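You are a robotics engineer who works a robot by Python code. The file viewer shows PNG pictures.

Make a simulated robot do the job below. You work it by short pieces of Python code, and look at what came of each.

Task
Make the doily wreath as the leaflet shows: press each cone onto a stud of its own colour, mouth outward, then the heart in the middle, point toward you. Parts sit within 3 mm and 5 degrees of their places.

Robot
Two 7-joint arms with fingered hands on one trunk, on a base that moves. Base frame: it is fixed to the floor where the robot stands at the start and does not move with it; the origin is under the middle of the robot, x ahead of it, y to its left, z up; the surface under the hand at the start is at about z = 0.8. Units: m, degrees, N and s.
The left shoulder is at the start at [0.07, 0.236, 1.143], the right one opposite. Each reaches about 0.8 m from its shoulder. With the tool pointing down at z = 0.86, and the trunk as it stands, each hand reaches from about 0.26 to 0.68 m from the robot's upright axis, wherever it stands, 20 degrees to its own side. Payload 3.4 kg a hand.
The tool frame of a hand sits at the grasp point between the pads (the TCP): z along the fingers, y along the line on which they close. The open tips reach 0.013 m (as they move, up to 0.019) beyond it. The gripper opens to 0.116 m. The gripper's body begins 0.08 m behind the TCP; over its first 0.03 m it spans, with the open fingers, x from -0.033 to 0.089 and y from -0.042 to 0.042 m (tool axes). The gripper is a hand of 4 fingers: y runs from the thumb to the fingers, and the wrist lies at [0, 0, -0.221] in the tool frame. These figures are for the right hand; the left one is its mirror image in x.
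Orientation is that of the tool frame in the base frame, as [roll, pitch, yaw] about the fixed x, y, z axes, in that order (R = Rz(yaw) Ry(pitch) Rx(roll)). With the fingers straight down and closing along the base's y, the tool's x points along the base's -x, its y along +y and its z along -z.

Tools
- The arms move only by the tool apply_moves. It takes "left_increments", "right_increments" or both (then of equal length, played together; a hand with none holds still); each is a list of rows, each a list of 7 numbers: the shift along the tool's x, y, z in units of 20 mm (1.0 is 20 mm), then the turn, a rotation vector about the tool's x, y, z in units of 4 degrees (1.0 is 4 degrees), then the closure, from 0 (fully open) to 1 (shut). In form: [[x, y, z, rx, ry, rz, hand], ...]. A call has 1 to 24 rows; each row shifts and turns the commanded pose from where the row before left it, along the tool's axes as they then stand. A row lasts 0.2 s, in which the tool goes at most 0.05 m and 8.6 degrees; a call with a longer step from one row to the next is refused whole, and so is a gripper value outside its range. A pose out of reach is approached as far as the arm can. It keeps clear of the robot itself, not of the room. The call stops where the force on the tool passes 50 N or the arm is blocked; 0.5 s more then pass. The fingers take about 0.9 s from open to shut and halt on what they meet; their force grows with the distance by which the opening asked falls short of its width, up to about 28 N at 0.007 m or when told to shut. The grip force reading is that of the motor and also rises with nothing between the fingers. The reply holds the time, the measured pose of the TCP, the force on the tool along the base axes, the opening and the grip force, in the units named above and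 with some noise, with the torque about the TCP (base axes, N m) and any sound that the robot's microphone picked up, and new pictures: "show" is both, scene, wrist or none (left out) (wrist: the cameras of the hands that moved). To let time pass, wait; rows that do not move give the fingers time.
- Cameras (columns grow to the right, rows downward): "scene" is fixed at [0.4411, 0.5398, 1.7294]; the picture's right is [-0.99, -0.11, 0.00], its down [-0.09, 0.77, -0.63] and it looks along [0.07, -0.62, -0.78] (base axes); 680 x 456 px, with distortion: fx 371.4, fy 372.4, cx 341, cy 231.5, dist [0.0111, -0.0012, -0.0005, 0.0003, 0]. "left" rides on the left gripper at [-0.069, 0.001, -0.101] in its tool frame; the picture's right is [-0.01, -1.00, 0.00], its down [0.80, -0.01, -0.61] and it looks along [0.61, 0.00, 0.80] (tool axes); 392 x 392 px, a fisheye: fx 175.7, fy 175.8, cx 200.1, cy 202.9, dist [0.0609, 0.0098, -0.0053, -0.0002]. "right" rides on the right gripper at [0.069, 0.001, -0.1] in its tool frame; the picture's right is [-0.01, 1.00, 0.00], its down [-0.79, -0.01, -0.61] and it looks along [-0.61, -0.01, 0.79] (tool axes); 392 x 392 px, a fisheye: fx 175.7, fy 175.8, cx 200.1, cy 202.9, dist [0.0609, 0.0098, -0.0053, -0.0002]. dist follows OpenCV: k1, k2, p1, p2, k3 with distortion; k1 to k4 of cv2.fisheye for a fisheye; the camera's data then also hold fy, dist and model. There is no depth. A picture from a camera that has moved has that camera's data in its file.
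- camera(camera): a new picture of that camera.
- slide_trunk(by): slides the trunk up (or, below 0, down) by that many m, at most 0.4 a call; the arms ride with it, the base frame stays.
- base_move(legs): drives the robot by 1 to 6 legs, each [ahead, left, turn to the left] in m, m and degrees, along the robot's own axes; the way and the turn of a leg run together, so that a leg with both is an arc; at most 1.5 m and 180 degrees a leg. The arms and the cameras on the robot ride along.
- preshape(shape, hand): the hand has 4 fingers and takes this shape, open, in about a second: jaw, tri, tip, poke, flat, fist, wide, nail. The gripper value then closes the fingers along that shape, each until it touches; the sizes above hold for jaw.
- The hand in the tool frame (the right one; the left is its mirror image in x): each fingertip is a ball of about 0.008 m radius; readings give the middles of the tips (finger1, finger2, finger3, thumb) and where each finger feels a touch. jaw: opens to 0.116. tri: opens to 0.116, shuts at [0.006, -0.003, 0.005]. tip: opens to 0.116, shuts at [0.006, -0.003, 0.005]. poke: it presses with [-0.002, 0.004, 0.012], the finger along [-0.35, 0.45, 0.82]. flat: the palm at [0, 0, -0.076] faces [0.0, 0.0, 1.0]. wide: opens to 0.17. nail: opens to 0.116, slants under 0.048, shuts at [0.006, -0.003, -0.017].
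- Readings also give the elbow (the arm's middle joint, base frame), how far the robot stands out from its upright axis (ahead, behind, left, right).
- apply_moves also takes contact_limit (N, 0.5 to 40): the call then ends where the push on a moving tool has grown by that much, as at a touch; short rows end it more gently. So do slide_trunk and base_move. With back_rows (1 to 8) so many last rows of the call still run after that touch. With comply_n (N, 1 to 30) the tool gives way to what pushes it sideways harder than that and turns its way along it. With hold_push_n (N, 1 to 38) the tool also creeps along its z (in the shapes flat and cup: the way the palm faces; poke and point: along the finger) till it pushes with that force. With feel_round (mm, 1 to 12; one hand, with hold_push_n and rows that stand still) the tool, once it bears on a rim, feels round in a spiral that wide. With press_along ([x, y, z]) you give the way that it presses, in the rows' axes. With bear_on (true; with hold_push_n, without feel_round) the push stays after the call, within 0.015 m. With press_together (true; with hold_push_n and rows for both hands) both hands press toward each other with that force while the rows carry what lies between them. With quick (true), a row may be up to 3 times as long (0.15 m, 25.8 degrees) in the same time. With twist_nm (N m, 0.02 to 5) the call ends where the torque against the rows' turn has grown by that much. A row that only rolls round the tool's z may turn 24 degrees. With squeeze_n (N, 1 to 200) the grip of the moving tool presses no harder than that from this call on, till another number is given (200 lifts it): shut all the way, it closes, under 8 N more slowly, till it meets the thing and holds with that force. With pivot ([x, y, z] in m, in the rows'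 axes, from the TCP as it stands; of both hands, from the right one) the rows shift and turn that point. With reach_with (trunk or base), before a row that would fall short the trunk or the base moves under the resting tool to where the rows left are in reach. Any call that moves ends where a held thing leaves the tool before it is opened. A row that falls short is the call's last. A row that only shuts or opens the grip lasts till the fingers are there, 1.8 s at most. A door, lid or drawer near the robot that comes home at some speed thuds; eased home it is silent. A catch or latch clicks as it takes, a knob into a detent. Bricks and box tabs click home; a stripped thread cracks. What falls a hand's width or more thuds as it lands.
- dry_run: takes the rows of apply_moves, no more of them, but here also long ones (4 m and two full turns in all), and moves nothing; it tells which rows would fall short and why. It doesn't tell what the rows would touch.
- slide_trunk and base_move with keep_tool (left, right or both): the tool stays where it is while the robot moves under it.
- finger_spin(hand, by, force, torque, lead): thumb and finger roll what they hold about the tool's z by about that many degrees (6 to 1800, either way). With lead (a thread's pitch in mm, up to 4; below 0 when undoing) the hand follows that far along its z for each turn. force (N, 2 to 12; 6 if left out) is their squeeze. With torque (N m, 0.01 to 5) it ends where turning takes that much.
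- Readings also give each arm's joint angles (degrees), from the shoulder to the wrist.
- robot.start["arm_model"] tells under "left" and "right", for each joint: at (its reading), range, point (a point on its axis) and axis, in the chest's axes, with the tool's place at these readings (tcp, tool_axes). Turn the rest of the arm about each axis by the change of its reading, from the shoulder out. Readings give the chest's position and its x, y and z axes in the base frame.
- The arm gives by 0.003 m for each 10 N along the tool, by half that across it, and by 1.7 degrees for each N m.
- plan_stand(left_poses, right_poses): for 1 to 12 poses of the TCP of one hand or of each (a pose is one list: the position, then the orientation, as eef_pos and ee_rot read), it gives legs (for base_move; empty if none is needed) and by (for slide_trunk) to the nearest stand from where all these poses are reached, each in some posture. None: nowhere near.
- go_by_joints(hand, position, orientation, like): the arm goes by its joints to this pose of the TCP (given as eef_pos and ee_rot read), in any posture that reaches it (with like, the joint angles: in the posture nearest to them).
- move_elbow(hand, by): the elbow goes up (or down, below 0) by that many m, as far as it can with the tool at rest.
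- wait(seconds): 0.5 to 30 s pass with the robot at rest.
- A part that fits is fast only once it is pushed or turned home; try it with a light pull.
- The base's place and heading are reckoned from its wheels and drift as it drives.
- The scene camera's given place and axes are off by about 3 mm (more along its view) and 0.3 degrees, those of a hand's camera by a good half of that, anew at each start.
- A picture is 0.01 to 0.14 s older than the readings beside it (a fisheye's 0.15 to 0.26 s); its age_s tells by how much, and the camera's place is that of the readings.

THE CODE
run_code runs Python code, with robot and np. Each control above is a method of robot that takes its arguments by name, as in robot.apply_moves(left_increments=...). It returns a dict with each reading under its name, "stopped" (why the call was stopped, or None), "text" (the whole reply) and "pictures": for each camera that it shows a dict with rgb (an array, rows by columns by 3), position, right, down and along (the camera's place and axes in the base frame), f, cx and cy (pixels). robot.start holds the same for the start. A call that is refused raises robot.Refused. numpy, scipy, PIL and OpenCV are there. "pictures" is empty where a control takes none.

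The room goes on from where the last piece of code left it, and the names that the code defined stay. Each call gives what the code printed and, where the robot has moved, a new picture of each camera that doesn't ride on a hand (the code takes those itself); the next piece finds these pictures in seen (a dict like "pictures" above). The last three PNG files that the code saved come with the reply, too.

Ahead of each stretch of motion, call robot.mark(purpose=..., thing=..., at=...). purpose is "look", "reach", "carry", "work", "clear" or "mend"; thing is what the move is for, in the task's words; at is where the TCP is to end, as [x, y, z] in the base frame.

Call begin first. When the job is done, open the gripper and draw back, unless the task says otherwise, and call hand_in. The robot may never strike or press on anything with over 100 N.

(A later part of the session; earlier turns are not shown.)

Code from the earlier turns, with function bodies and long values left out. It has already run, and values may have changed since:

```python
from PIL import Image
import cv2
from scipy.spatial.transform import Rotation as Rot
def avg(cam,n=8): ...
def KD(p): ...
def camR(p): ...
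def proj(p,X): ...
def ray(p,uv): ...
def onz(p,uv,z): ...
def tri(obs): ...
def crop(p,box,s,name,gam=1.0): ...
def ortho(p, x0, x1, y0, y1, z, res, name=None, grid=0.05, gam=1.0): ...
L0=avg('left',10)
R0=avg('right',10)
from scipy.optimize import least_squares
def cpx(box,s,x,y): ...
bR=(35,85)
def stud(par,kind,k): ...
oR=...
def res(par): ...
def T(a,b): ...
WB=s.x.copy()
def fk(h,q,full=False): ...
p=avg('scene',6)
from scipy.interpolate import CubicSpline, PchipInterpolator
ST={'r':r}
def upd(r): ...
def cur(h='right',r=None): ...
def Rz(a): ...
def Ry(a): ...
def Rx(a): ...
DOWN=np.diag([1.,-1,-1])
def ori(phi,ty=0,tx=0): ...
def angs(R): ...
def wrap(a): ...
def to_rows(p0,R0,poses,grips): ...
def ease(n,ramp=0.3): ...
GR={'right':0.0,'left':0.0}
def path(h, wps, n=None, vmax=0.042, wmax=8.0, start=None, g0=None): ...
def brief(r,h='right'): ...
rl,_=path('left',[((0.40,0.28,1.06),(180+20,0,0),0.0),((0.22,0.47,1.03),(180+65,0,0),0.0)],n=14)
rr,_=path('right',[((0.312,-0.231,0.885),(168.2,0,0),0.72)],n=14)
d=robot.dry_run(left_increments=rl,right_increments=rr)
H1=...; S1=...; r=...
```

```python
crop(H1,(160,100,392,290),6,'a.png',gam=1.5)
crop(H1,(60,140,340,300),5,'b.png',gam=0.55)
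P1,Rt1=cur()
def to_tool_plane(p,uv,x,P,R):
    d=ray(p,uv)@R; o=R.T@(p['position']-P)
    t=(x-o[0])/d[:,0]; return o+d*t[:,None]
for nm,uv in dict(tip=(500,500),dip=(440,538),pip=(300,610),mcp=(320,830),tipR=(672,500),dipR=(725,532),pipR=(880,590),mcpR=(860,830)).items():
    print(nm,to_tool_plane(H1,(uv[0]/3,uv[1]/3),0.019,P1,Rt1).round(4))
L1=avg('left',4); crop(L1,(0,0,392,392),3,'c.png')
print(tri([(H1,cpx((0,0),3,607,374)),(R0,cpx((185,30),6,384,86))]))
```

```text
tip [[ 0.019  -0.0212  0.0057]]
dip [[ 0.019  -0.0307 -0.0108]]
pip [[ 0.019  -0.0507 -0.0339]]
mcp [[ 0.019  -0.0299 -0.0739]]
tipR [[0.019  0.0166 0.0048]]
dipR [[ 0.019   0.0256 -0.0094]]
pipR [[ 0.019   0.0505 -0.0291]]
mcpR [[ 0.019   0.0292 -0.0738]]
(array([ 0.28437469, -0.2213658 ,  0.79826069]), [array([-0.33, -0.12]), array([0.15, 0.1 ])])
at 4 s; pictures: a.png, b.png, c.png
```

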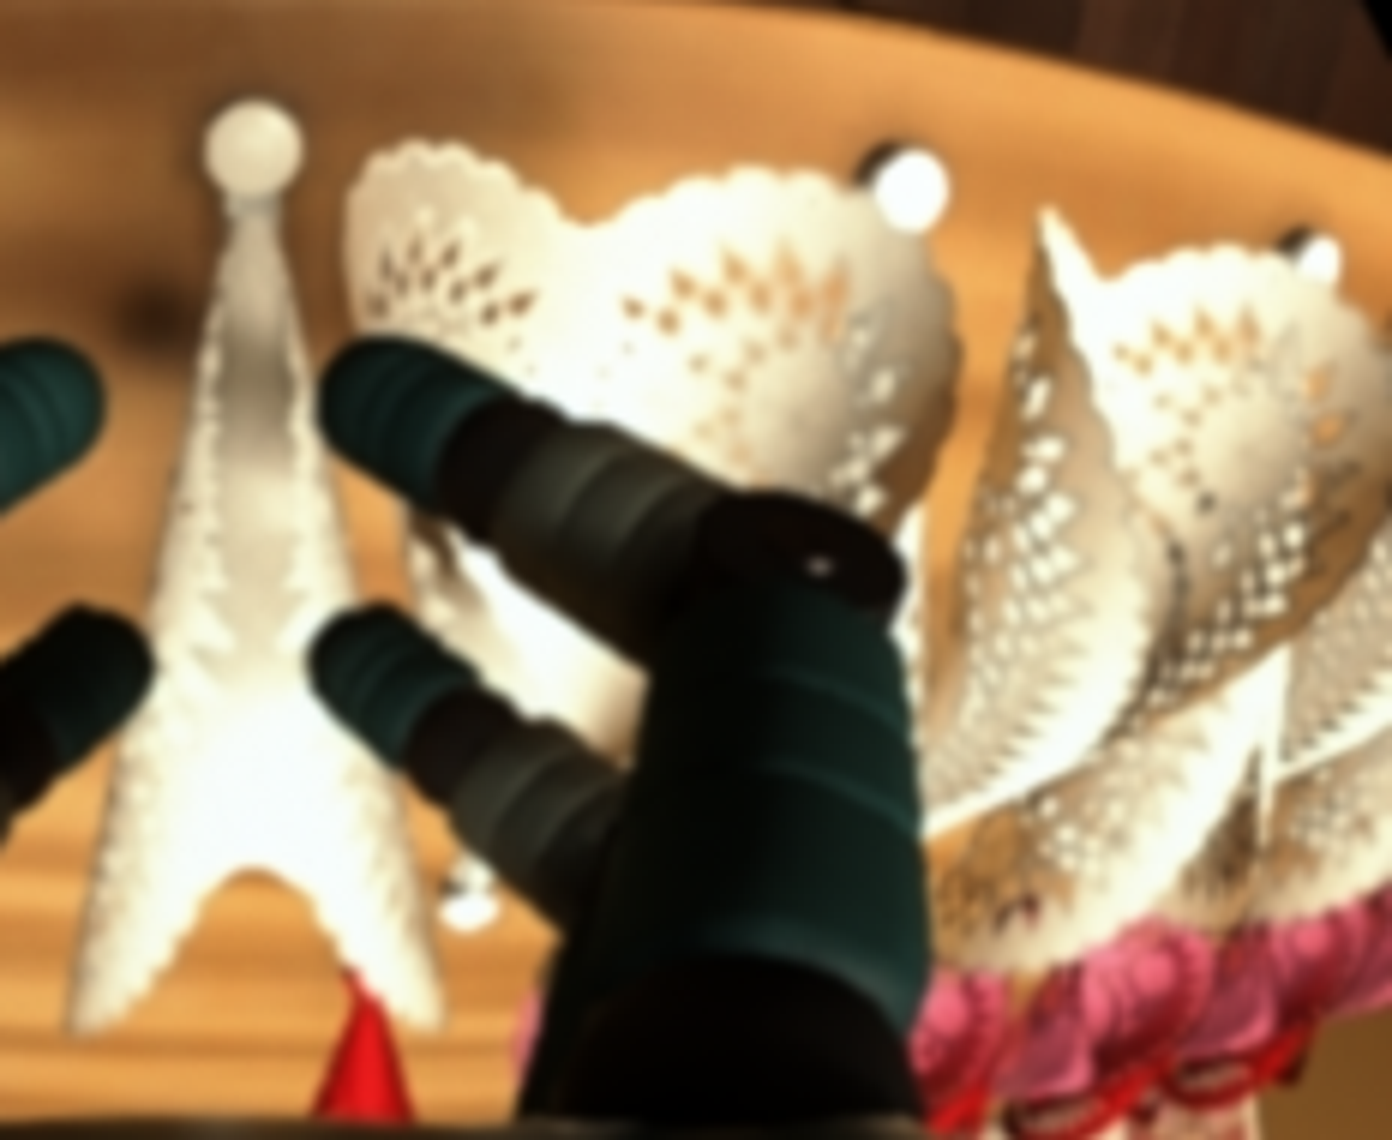

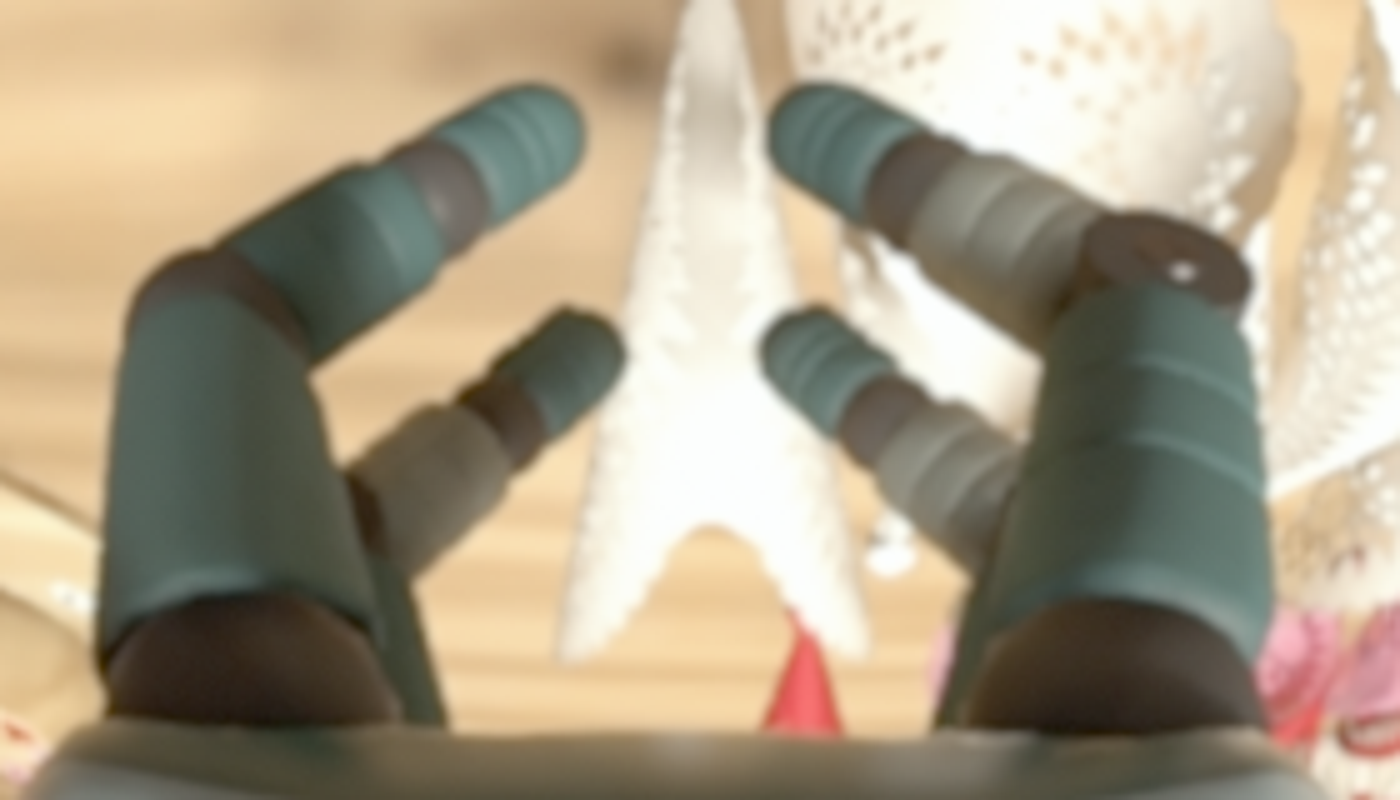

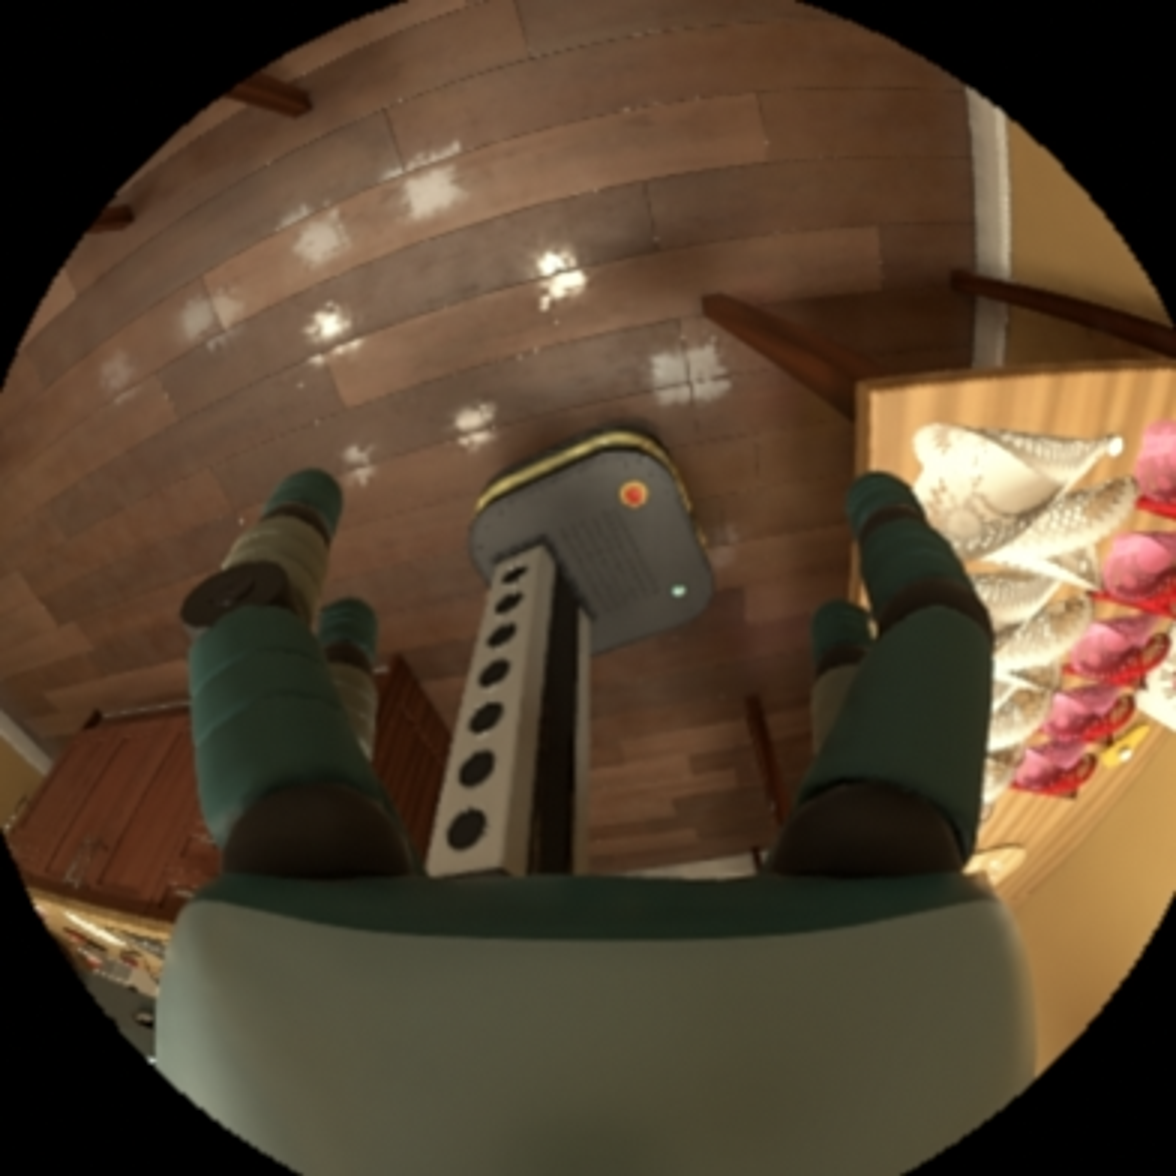

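```python
def sphere_outline(p,C,rad,n=40):
    C=np.array(C,float); d=C-p['position']; L=np.linalg.norm(d); d/=L
    a=np.cross(d,[0.3,0.5,0.8]);a/=np.linalg.norm(a);b=np.cross(d,a)
    t=np.linspace(0,2*np.pi,n); rr=rad*np.sqrt(1-(rad/L)**2)
    return proj(p,C-d*rad**2/L+rr*(np.outer(np.cos(t),a)+np.outer(np.sin(t),b)))
def show(p,box,s,name,curves=(),pts=(),gam=1.0,lw=1):
    a=np.clip(p['rgb'],0,255); a=255*(a/255.)**gam
    x0,y0,x1,y1=[int(v) for v in box]
    M=np.float32([[s,0,-(x0-0.5)*s-0.5],[0,s,-(y0-0.5)*s-0.5]])
    im=np.clip(cv2.warpAffine(a.astype(np.float32),M,((x1-x0)*s,(y1-y0)*s),flags=cv2.INTER_CUBIC),0,255).astype(np.uint8).copy()
    f=lambda uv:np.round(((np.atleast_2d(uv)-[x0,y0]+0.5)*s-0.5)*16).astype(np.int32)
    for c in curves:
        col=(0,255,255)
        if isinstance(c,tuple): c,col=c
        cv2.polylines(im,[f(c)],False,col,lw,cv2.LINE_AA,4)
    for q in pts:
        for w in f(q): cv2.circle(im,tuple(int(v) for v in w),40,(0,80,255),-1,cv2.LINE_AA,4)
    if name: Image.fromarray(im).save(name)
    return im
tips=np.array(ST['r']['right_fingertips'])
show(H1,(140,140,260,230),10,'a.png',[sphere_outline(H1,P1+Rt1@t,0.008) for t in tips],gam=0.55)
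Pl,Rl=cur('left',robot.start); tl=np.array(robot.start['left_fingertips'])
show(L0,(70,140,330,240),5,'b.png',[sphere_outline(L0,Pl+Rl@t,0.008) for t in tl],gam=0.55)
Pr,Rr=cur('right',robot.start); tr=np.array(robot.start['right_fingertips'])
show(R0,(70,140,330,240),5,'c.png',[sphere_outline(R0,Pr+Rr@t,0.008) for t in tr],gam=0.55)
for p,P,R in ((H1,P1,Rt1),(R0,Pr,Rr),(L0,Pl,Rl),(L1,*cur('left'))):
    print((R.T@(p['position']-P)).round(4),(camR(p)@R).round(4).tolist())
```

```text
[ 0.069   0.0015 -0.0994] [[-0.0081, 1.0, 0.0007], [-0.7941, -0.006, -0.6077], [-0.6077, -0.0055, 0.7942]]
[ 0.069   0.0013 -0.1009] [[-0.01, 0.9999, 0.0018], [-0.7934, -0.0068, -0.6086], [-0.6086, -0.0075, 0.7934]]
[-0.069   0.0022 -0.0991] [[-0.0104, -0.9999, 0.0003], [0.7959, -0.0084, -0.6054], [0.6054, -0.006, 0.7959]]
[-0.0707  0.0007 -0.0986] [[-0.0096, -1.0, 0.0013], [0.7944, -0.0084, -0.6073], [0.6073, -0.0048, 0.7945]]
at 4 s; pictures: a.png, b.png, c.png
```

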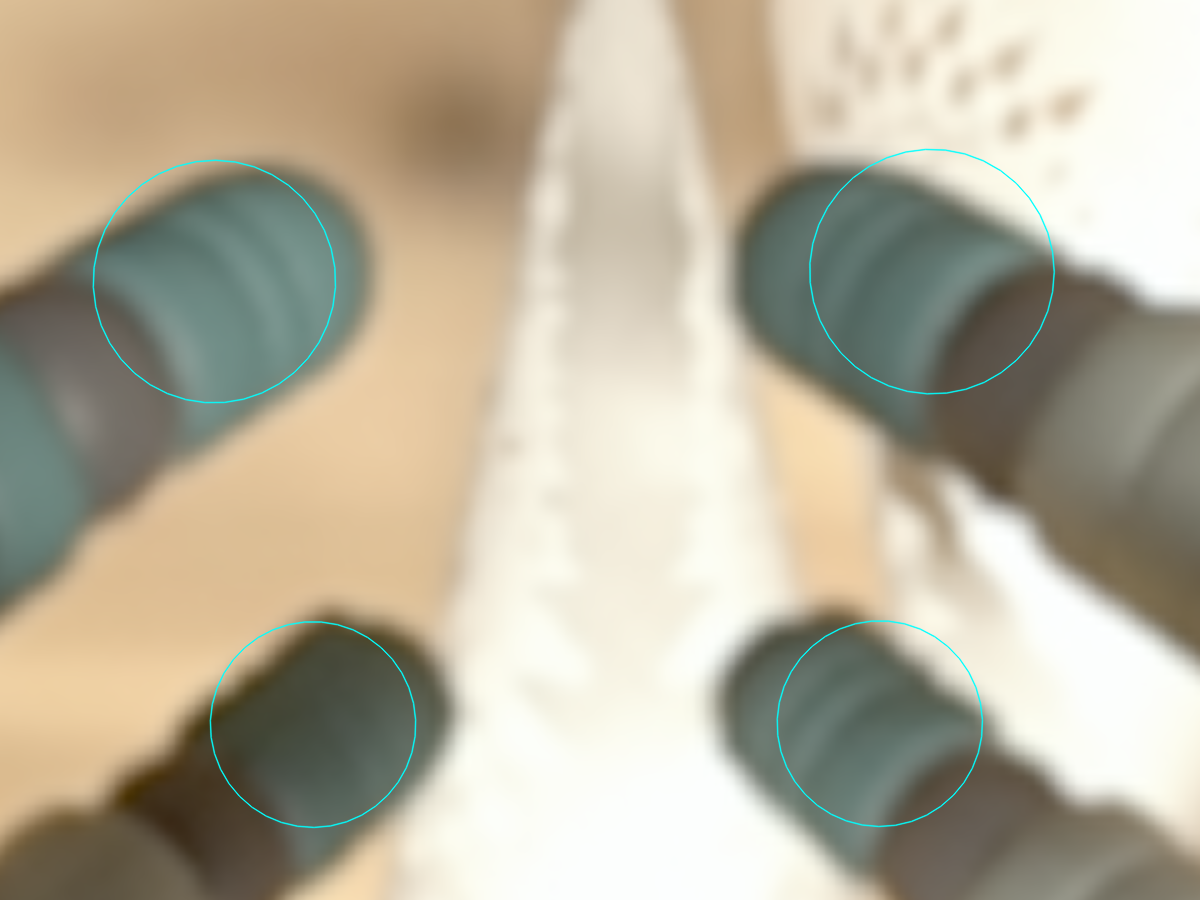

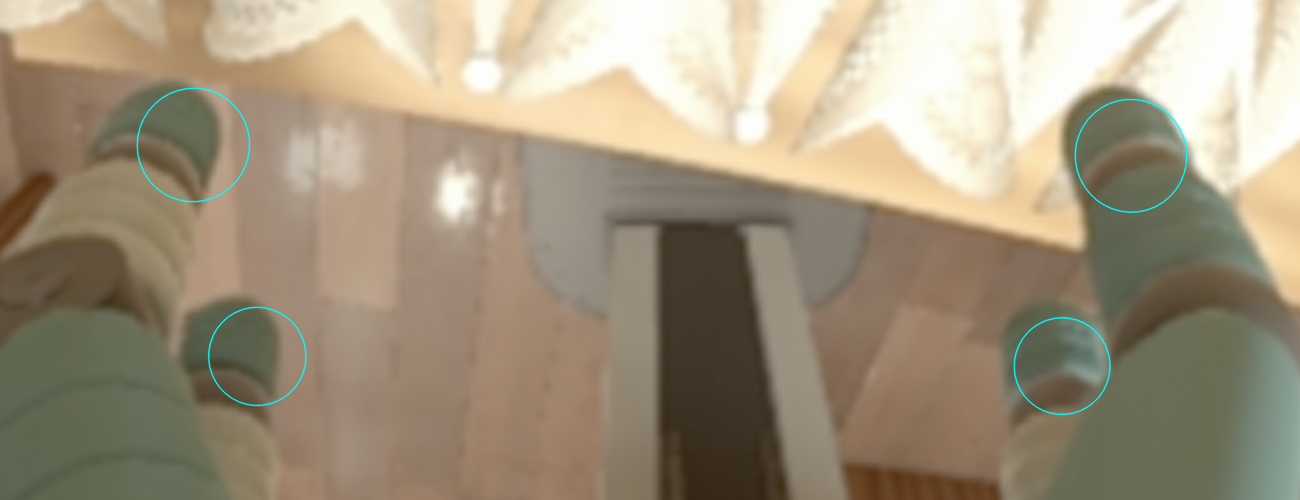

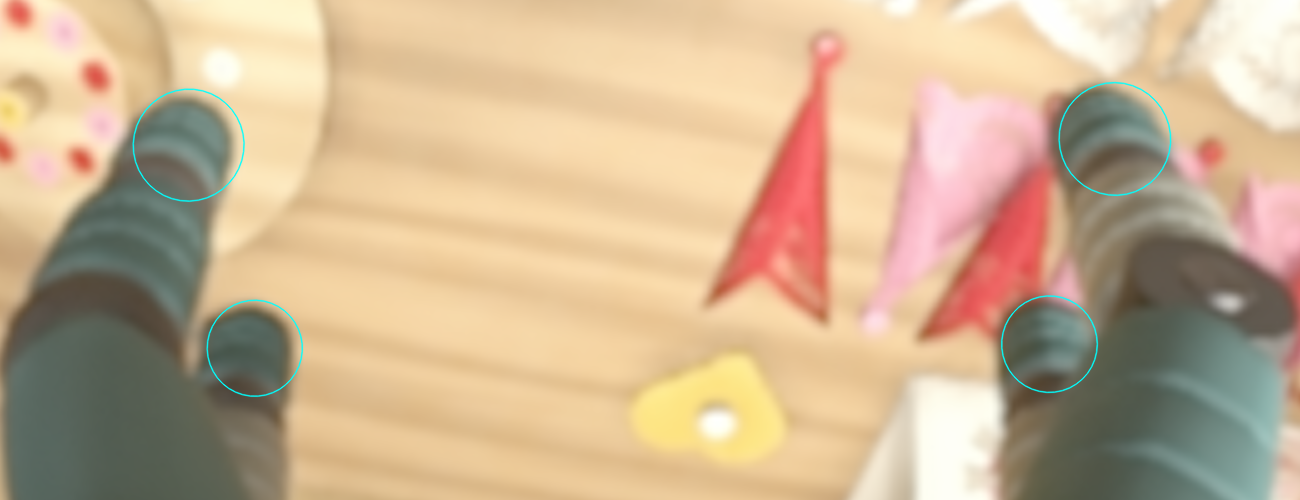

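```python
rs=[robot.camera(camera='right') for i in range(8)]
print(rs[0].keys())
for r_ in rs: print(r_.get('time'),r_.get('right_eef_pos'),r_.get('right_ee_rot'),r_['pictures']['right']['position'],r_['pictures']['right']['along'])
print(rs[0]['text'])
```

```text
dict_keys(['stopped', 'text', 'taken', 'pictures'])
None None None [ 0.2444 -0.2144  0.9844] [ 0.5962 -0.1309 -0.792 ]
None None None [ 0.2444 -0.2144  0.9844] [ 0.5962 -0.1309 -0.792 ]
None None None [ 0.2444 -0.2144  0.9844] [ 0.5962 -0.1309 -0.792 ]
None None None [ 0.2444 -0.2144  0.9844] [ 0.5962 -0.1309 -0.792 ]
None None None [ 0.2444 -0.2144  0.9844] [ 0.5962 -0.1309 -0.792 ]
None None None [ 0.2444 -0.2144  0.9844] [ 0.5962 -0.1309 -0.792 ]
None None None [ 0.2444 -0.2144  0.9844] [ 0.5962 -0.1309 -0.792 ]
None None None [ 0.2444 -0.2144  0.9844] [ 0.5962 -0.1309 -0.792 ]
taken
at 4 s; pictures: none, as the robot has not moved
```

```python
show(S1,(205,290,405,440),7,'a.png')
show(S1,(245,180,425,320),8,'b.png')
show(S1,(315,115,405,180),14,'c.png')
```

```text
at 4 s; pictures: a.png, b.png, c.png
```

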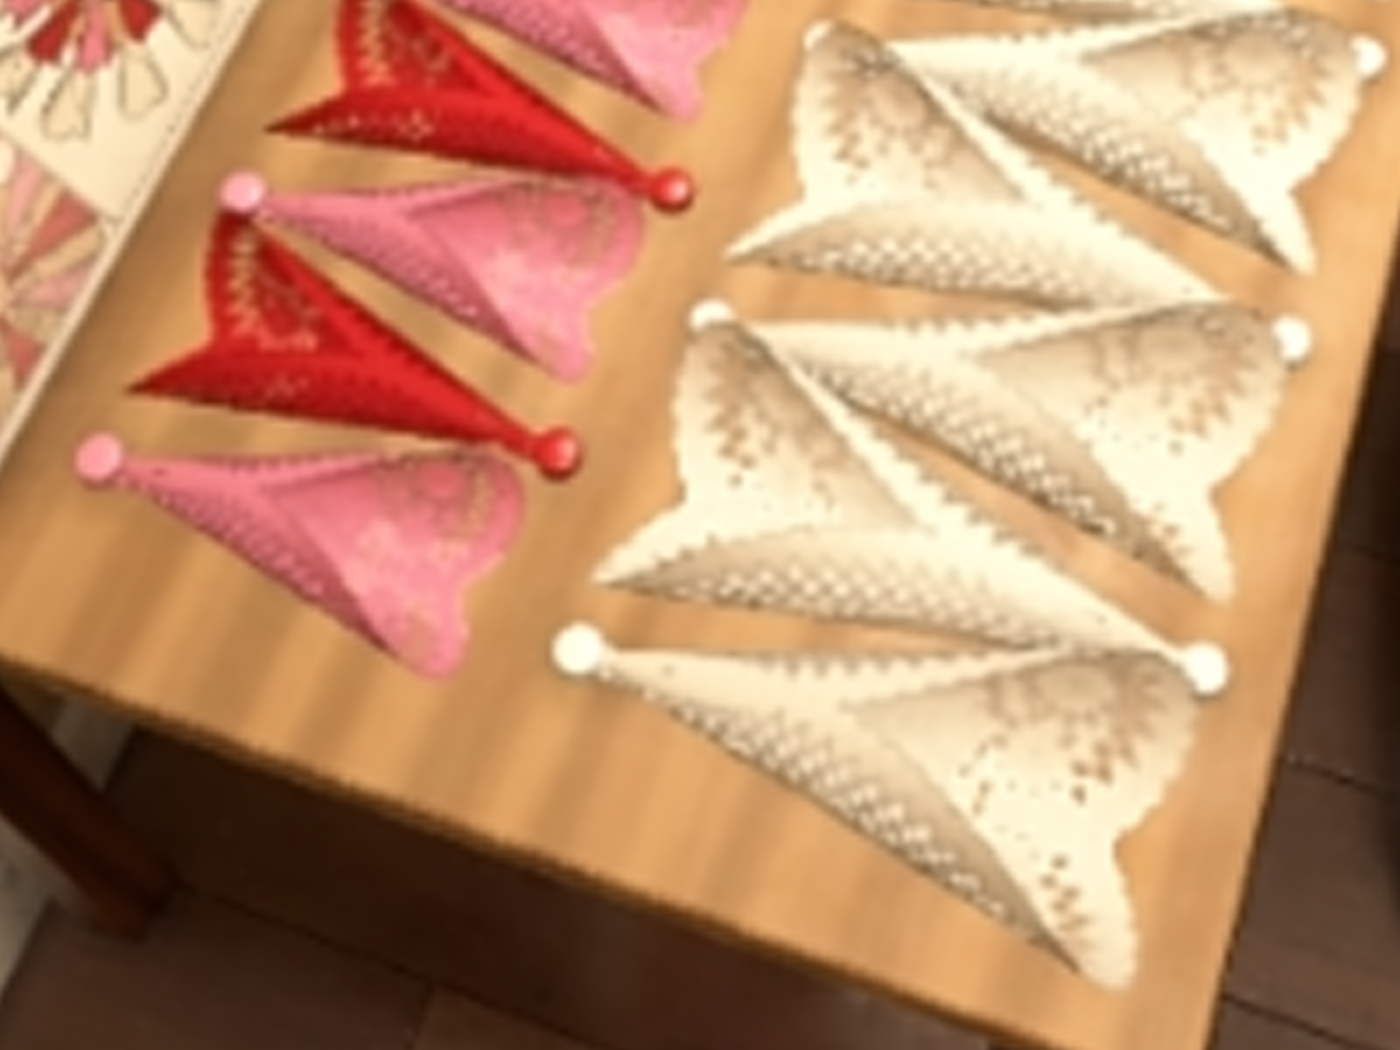

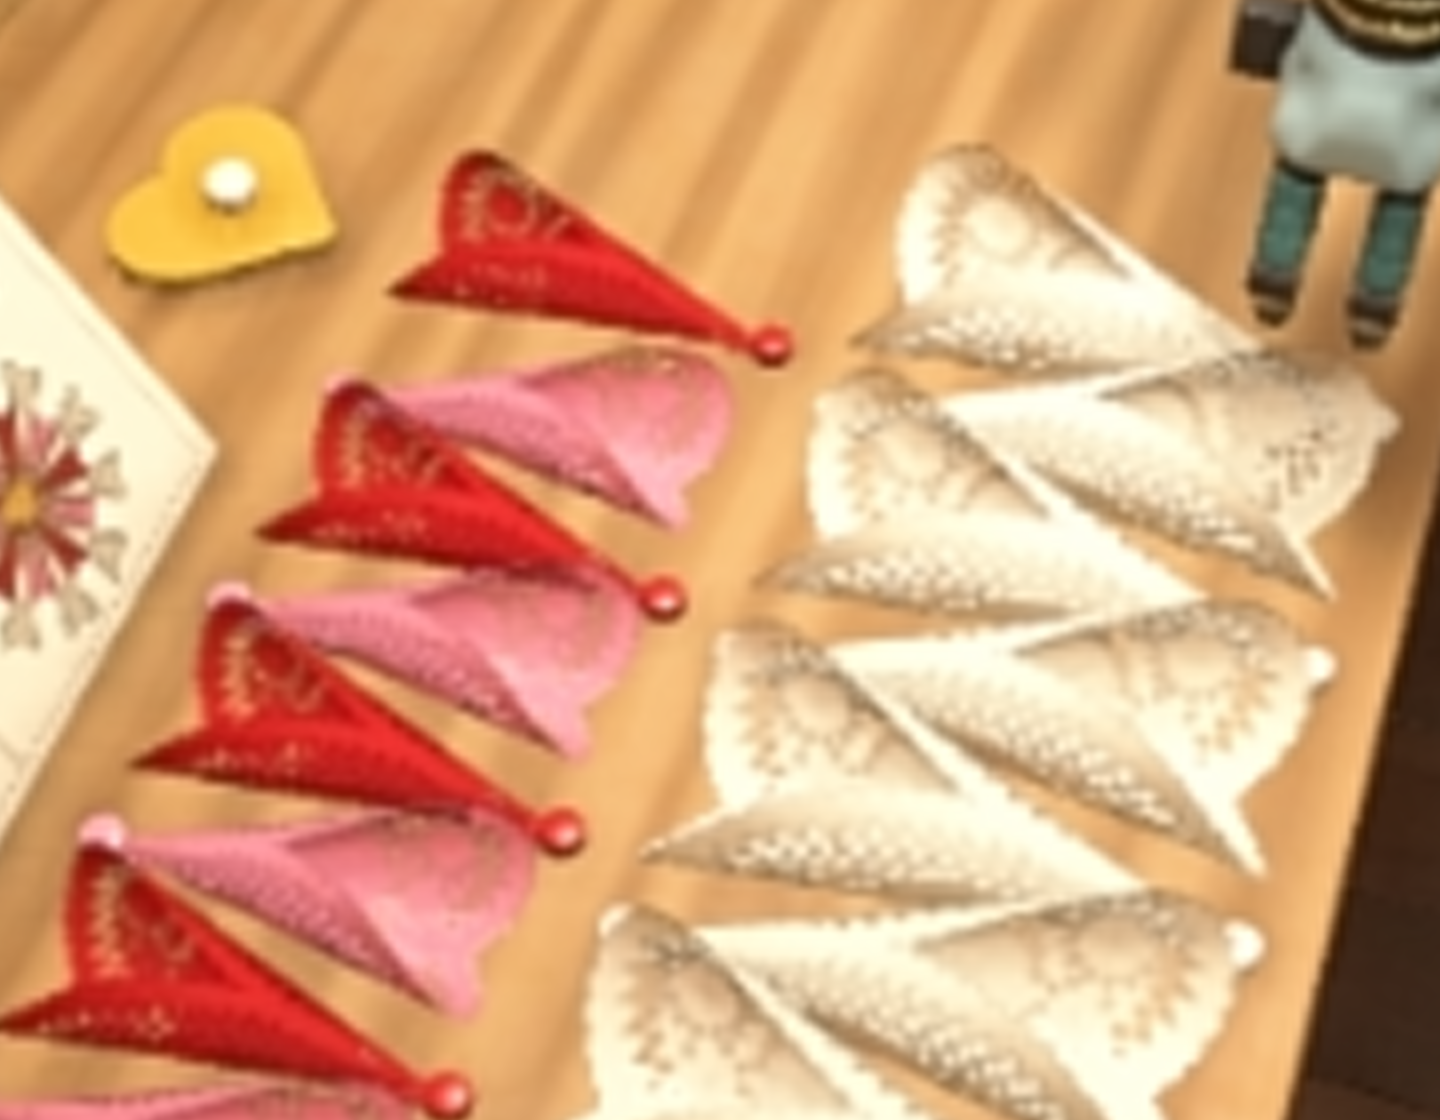

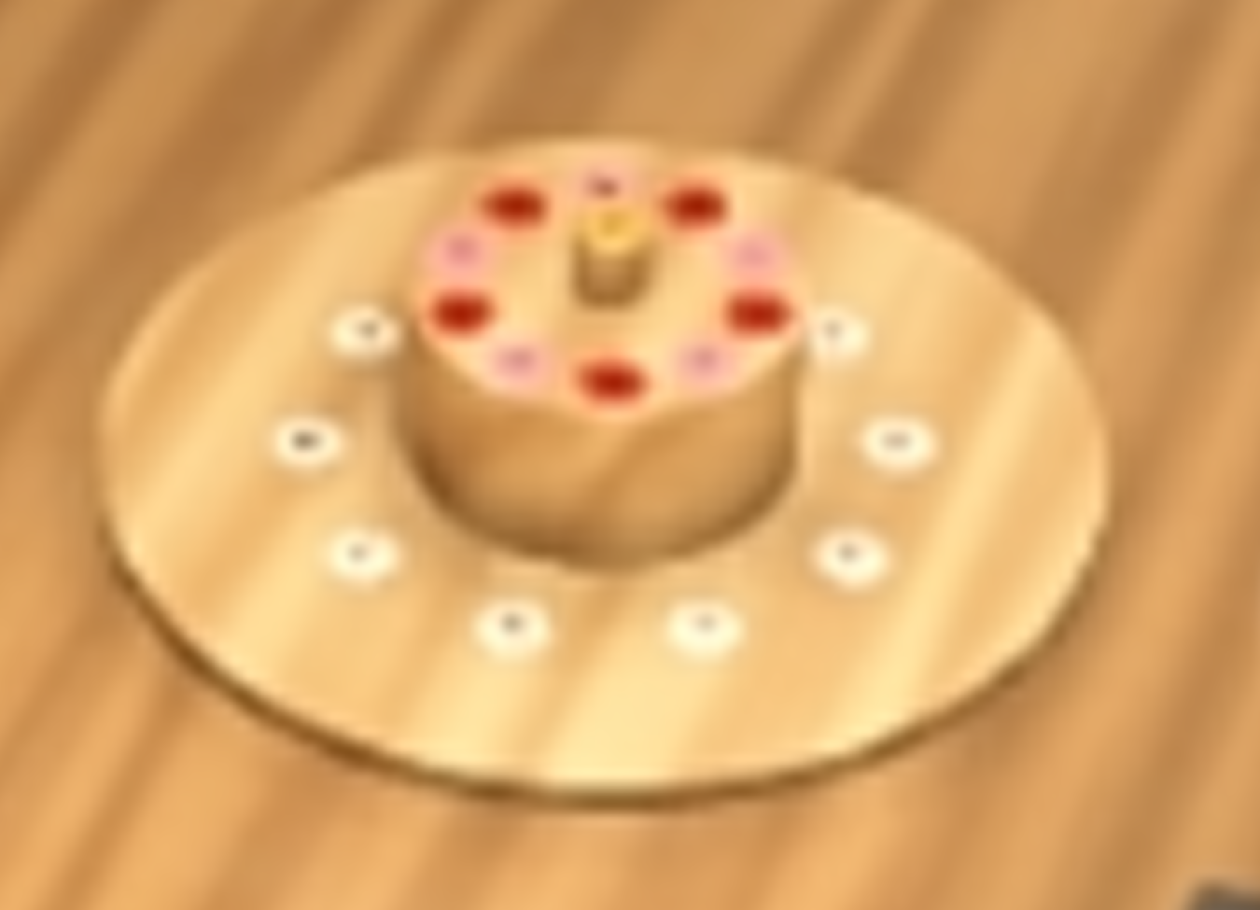

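```python
OB=[]
def add(p,camname,box,s,d):
    for k,v in d.items(): OB.append((p,camname,k,np.array(cpx(box,s,*v))))
add(S1,'scene',(205,290),7,{'w10b':(578,649),'w9b':(1204,669),'w8b':(712,321),'w7b':(1288,340),'w5b':(1362,55),'p5b':(100,456),'p4b':(242,191),'r5b':(557,451),'r4b':(671,188),
 'w10n':(1113,843),'w9n':(689,500),'w8n':(1211,492),'w7n':(808,200),'w6n':(1290,192),'p5n':(458,585),'p4n':(586,312),'r5n':(214,343),'r4n':(344,90),
 'w10a':(850,712),'w9a':(925,528),'w8a':(960,358),'w7a':(1030,198),'w6a':(1075,60),'p5a':(262,490),'p4a':(400,213),'r5a':(360,356),'r4a':(480,95)})
add(S1,'scene',(245,180),8,{'r1b':(770,344),'r2b':(661,598),'r3b':(560,831),'p3b':(102,836),'w3b':(1312,666),'h1b':(230,182),'w1n':(907,303),'w3n':(820,550),'w5n':(722,808),'w2n':(1297,540),'w4n':(1238,808),'r1n':(446,255),'r2n':(324,492),'r3n':(205,730),'p1n':(686,490),'p2n':(586,718),'p3n':(478,970),
 'w1a':(1135,277),'w3a':(1050,515),'w5a':(960,792),'w2a':(1095,398),'w4a':(1012,653),'p1a':(512,393),'p2a':(405,612),'p3a':(285,846),'p2b':(230,603)})
add(L0,'left',(50,0),4,{'w8b':(400,207),'w6b':(664,253),'w4b':(908,327),'w7b':(466,618),'w5b':(680,659),'r5b':(288,129),'r4b':(513,147),'r3b':(746,200),'r2b':(954,275),'r1b':(1148,376),
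 'w10n':(155,557),'w9n':(278,230),'w8n':(362,573),'w7n':(524,255),'w6n':(582,610),'w5n':(780,315),'w4n':(790,655),'w10a':(108,412),'w9a':(220,425),'w8a':(345,428),'w7a':(480,440),'p3n':(640,147),'p4n':(410,112),'p2n':(862,212)})
add(R0,'right',(185,30),6,{'w1b':(384,86),'r1b':(302,718),'p1b':(362,1046),'h1b':(170,1167),'w1n':(247,583),'w2n':(527,182),'w3n':(530,657),'r1n':(224,990)})
add(H1,'right',(160,100),6,{'w1b':(254,149),'w3b':(911,188),'w2b':(468,905),'w2n':(588,228),'w1a':(254,868),'w4n':(1100,285)})
add(L1,'left',(0,0),3,{'w10b':(1114,445)})
add(S1,'scene',(315,115),14,{'S-3':(513,630),'S-2':(705,630),'S-1':(850,558),'S0':(898,444),'S-4':(362,557),'S-5':(307,442),'S-6':(365,332),'U8':(611,382),'U9':(704,361),'U0':(758,314),'U1':(755,254),'U2':(695,206),'U4':(514,206),'U5':(461,251),'U6':(461,313),'U7':(518,362),'C0':(611,229)})
for k,i,x,y in oR: OB.append((R0,'right',{'w':'S','u':'U','c':'C'}[k]+str(i),np.array(cpx(bR,9,x,y))))
names=[f'w{i}' for i in range(1,11)]+[f'p{i}' for i in range(1,6)]+[f'r{i}' for i in range(1,6)]+['h1']
TH=-11.8
def T2B(u,v,z=None):
    q=Rz(TH)@np.array([u,v,0.]); q[2]=z or 0; return q
def B2T(p): return Rz(-TH)@np.array(p,float)
init=[]
for n in names:
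    i=int(n[1:])
    if n[0]=='w': q=T2B(0.324 if i%2 else 0.535,-0.163+0.062*(i-1)); y=TH+(0 if i%2 else 180)
    elif n[0]=='p': q=T2B(0.72,-0.05+0.107*(i-1)); y=TH+180
    elif n[0]=='r': q=T2B(0.566,-0.124+0.11*(i-1)); y=TH
    else: q=np.array([0.764,-0.285]); y=0
    init+= [q[0],q[1],y]
def corr(p,e):
    q=dict(p); Rc=camR(p); q['position']=p['position']+Rc.T@e[:3]
    M=Rot.from_rotvec(e[3:]).as_matrix()@Rc; q['right'],q['down'],q['along']=M; return q
x0=np.r_[init,[0.808,0.19,0.802,0.103,0.852, 0.808,0.135,0.802,0.075,0.84,0.82],WB,np.zeros(18)]
def feat(x,k):
    sh=x[63:74]; wb=x[74:82]
    if k[0] in 'SUC': return stud(wb,{'S':'w','U':'u','C':'c'}[k[0]],int(k[1:]))
    j=names.index(k[:-1]); cx,cy,ya=x[3*j:3*j+3]
    if k[0]=='h': return np.array([cx,cy,sh[10]])
    s_=sh[:5] if k[0]=='w' else sh[5:10]
    s,z={'b':(0,s_[0]),'n':(s_[1],s_[2]),'a':(s_[3],s_[4])}[k[-1]]
    return np.array([cx+s*np.cos(np.radians(ya)),cy+s*np.sin(np.radians(ya)),z])
def resb(x):
    E={'scene':x[82:88],'left':x[88:94],'right':x[94:100]}; cache={}; r=[]
    for p,c,k,uv in OB:
        if id(p) not in cache: cache[id(p)]=corr(p,E[c])
        w=0.3 if k[-1] not in 'na' else (0.6 if k[-1]=='n' else 1.0)
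        r+=list((proj(cache[id(p)],feat(x,k))[0]-uv)/w)
    r+=list(E['scene']/np.r_[0.003,0.003,0.005,[0.005]*3])
    for c in('left','right'): r+=list(E[c]/np.r_[0.0015,0.0015,0.002,[0.003]*3])
    r.append(x[62]); 
    return np.array(r)
sb=least_squares(resb,x0,loss='soft_l1',x_scale='jac'); XB=sb.x
print('rms',np.sqrt(np.mean(sb.fun**2)))
CONE={}
for j,n in enumerate(names):
    CONE[n]=XB[3*j:3*j+3].copy(); print(n,XB[3*j:3*j+3].round(4),B2T([XB[3*j],XB[3*j+1],0])[:2].round(4),round(wrap(XB[3*j+2]-TH),1))
print(XB[63:74].round(4));print(XB[74:82].round(4));print(XB[82:].reshape(3,6).round(4))
for (p,c,k,uv),e in zip(OB,sb.fun[:2*len(OB)].reshape(-1,2)):
    if np.hypot(*e)>2.5: print(c,k,e.round(1))
```

```text
rms 1.0935740882036942
w1 [  0.2856  -0.2211 -12.4231] [ 0.3248 -0.158 ] -0.6
w2 [  0.501   -0.2036 167.9473] [ 0.532  -0.0968] 179.7
w3 [  0.3105  -0.0986 -12.038 ] [ 0.3241 -0.033 ] -0.2
w4 [ 5.269000e-01 -8.280000e-02  1.678368e+02] [0.5327 0.0267] 179.6
w5 [  0.3359   0.0216 -11.791 ] [0.3244 0.0898] 0.0
w6 [5.510000e-01 3.980000e-02 1.680536e+02] [0.5312 0.1516] 179.9
w7 [  0.3613   0.1437 -11.5364] [0.3243 0.2146] 0.3
w8 [5.770000e-01 1.620000e-01 1.679679e+02] [0.5316 0.2766] 179.8
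w9 [  0.3858   0.2655 -11.7465] [0.3233 0.3388] 0.1
w10 [  0.602    0.2837 167.8982] [0.5312 0.4009] 179.7
p1 [  0.7006  -0.1884 170.0003] [ 0.7244 -0.0411] -178.2
p2 [ 7.227000e-01 -8.320000e-02  1.690283e+02] [0.7245 0.0664] -179.2
p3 [7.450000e-01 2.290000e-02 1.684872e+02] [0.7246 0.1748] -179.7
p4 [7.681000e-01 1.290000e-01 1.681748e+02] [0.7255 0.2833] 180.0
p5 [  0.7905   0.236  168.5707] [0.7255 0.3927] -179.6
r1 [  0.5303  -0.2361 -10.3145] [ 0.5674 -0.1227] 1.5
r2 [  0.5579  -0.1051 -15.8333] [0.5676 0.0112] -4.0
r3 [ 5.79700e-01  2.10000e-03 -1.29596e+01] [0.567  0.1206] -1.2
r4 [  0.6024   0.1091 -12.5662] [0.5673 0.23  ] -0.8
r5 [  0.6246   0.216  -11.9105] [0.5672 0.3391] -0.1
h1 [ 0.7671 -0.2847 -0.    ] [ 0.8092 -0.1218] 11.8
[0.8013 0.1929 0.7957 0.1038 0.8499 0.799  0.1443 0.791  0.0749 0.8289
 0.8156]
[ 5.105000e-01 -6.287000e-01  1.682077e+02  8.300000e-02  8.027000e-01
  4.240000e-02  8.568000e-01  8.760000e-01]
[[ 0.001   0.001  -0.0092  0.0022  0.0006 -0.0008]
 [ 0.0005 -0.0003  0.0011  0.0011 -0.0025 -0.0036]
 [-0.0003  0.0015  0.0004 -0.0005 -0.0028 -0.0016]]
scene w4n [-1.4 -2.2]
scene r1n [-0.1  5.1]
scene p3n [-0.7 -2.6]
left w10n [ 4.8 -3. ]
right w1a [  0.  -12.9]
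at 4 s; pictures: none, as the robot has not moved
```

```python
EC={'scene':XB[82:88].copy(),'left':XB[88:94].copy(),'right':XB[94:100].copy()}
ZT=0.793
# cone frame: origin at bead centre, x toward mouth, z up
CM={'w':dict(ax=-0.004,az=-0.003,e=12.6,al=13.0,rim=[0.197,0.215,0.221,0.215,0.19,0.15,0.12]),
    's':dict(ax=-0.004,az=-0.003,e=11.0,al=12.5,rim=[0.148,0.160,0.164,0.158,0.14,0.112,0.086])}
PSI=np.array([0,25,55,85,120,155,180.])
def cone_pt(m,rho,psi):
    e=np.radians(m['e']);al=np.radians(m['al']);psi=np.radians(psi)
    a=np.array([np.cos(e),0,np.sin(e)]);dn=np.array([np.sin(e),0,-np.cos(e)]);yy=np.array([0,1.,0])
    d=np.cos(al)*a+np.sin(al)*(np.multiply.outer(np.cos(psi),dn)+np.multiply.outer(np.sin(psi),yy))
    return np.array([m['ax'],0,m['az']])+np.asarray(rho)[...,None]*d
def rimf(m,psi): return PchipInterpolator(PSI,m['rim'])(np.abs(psi))
def cone_curves(p,m,C,R,gens=True):
    psi=np.linspace(-180,180,145); out=[proj(p,C+cone_pt(m,rimf(m,psi),psi)@R.T),sphere_outline(p,C,0.008)]
    if gens:
        # silhouette generators
        o=R.T@(p['position']-C)-np.array([m['ax'],0,m['az']]); ps=np.linspace(-180,180,1441)
        d=cone_pt(m,np.ones_like(ps),ps)-np.array([m['ax'],0,m['az']]); t=np.gradient(d,axis=0); f=np.cross(d,t)@o
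        for i in np.where(np.sign(f[1:])!=np.sign(f[:-1]))[0]:
            rho=np.linspace(0.012,rimf(m,ps[i]),20); out.append(proj(p,C+cone_pt(m,rho,np.full(20,ps[i]))@R.T))
    return out
def mod(n): return CM['w' if n[0]=='w' else 's']
def cpose(n): return np.array([CONE[n][0],CONE[n][1],0.801 if n[0]=='w' else 0.800]),Rz(CONE[n][2])
def ov(p,ns): return sum([cone_curves(p,mod(n),*cpose(n)) for n in ns],[])
p=corr(H1,EC['right']); show(p,(160,100,392,290),6,'a.png',ov(p,['w1','w2','w4']),gam=1.5)
p=corr(S1,EC['scene']); show(p,(205,290,405,440),7,'b.png',ov(p,['w10','w9','w7','p5','r5','p4']))
p=corr(R0,EC['right']); show(p,(185,30,330,245),6,'c.png',ov(p,['w1','w2','r1','p1']),gam=1.5)
```

```text
at 4 s; pictures: a.png, b.png, c.png
```

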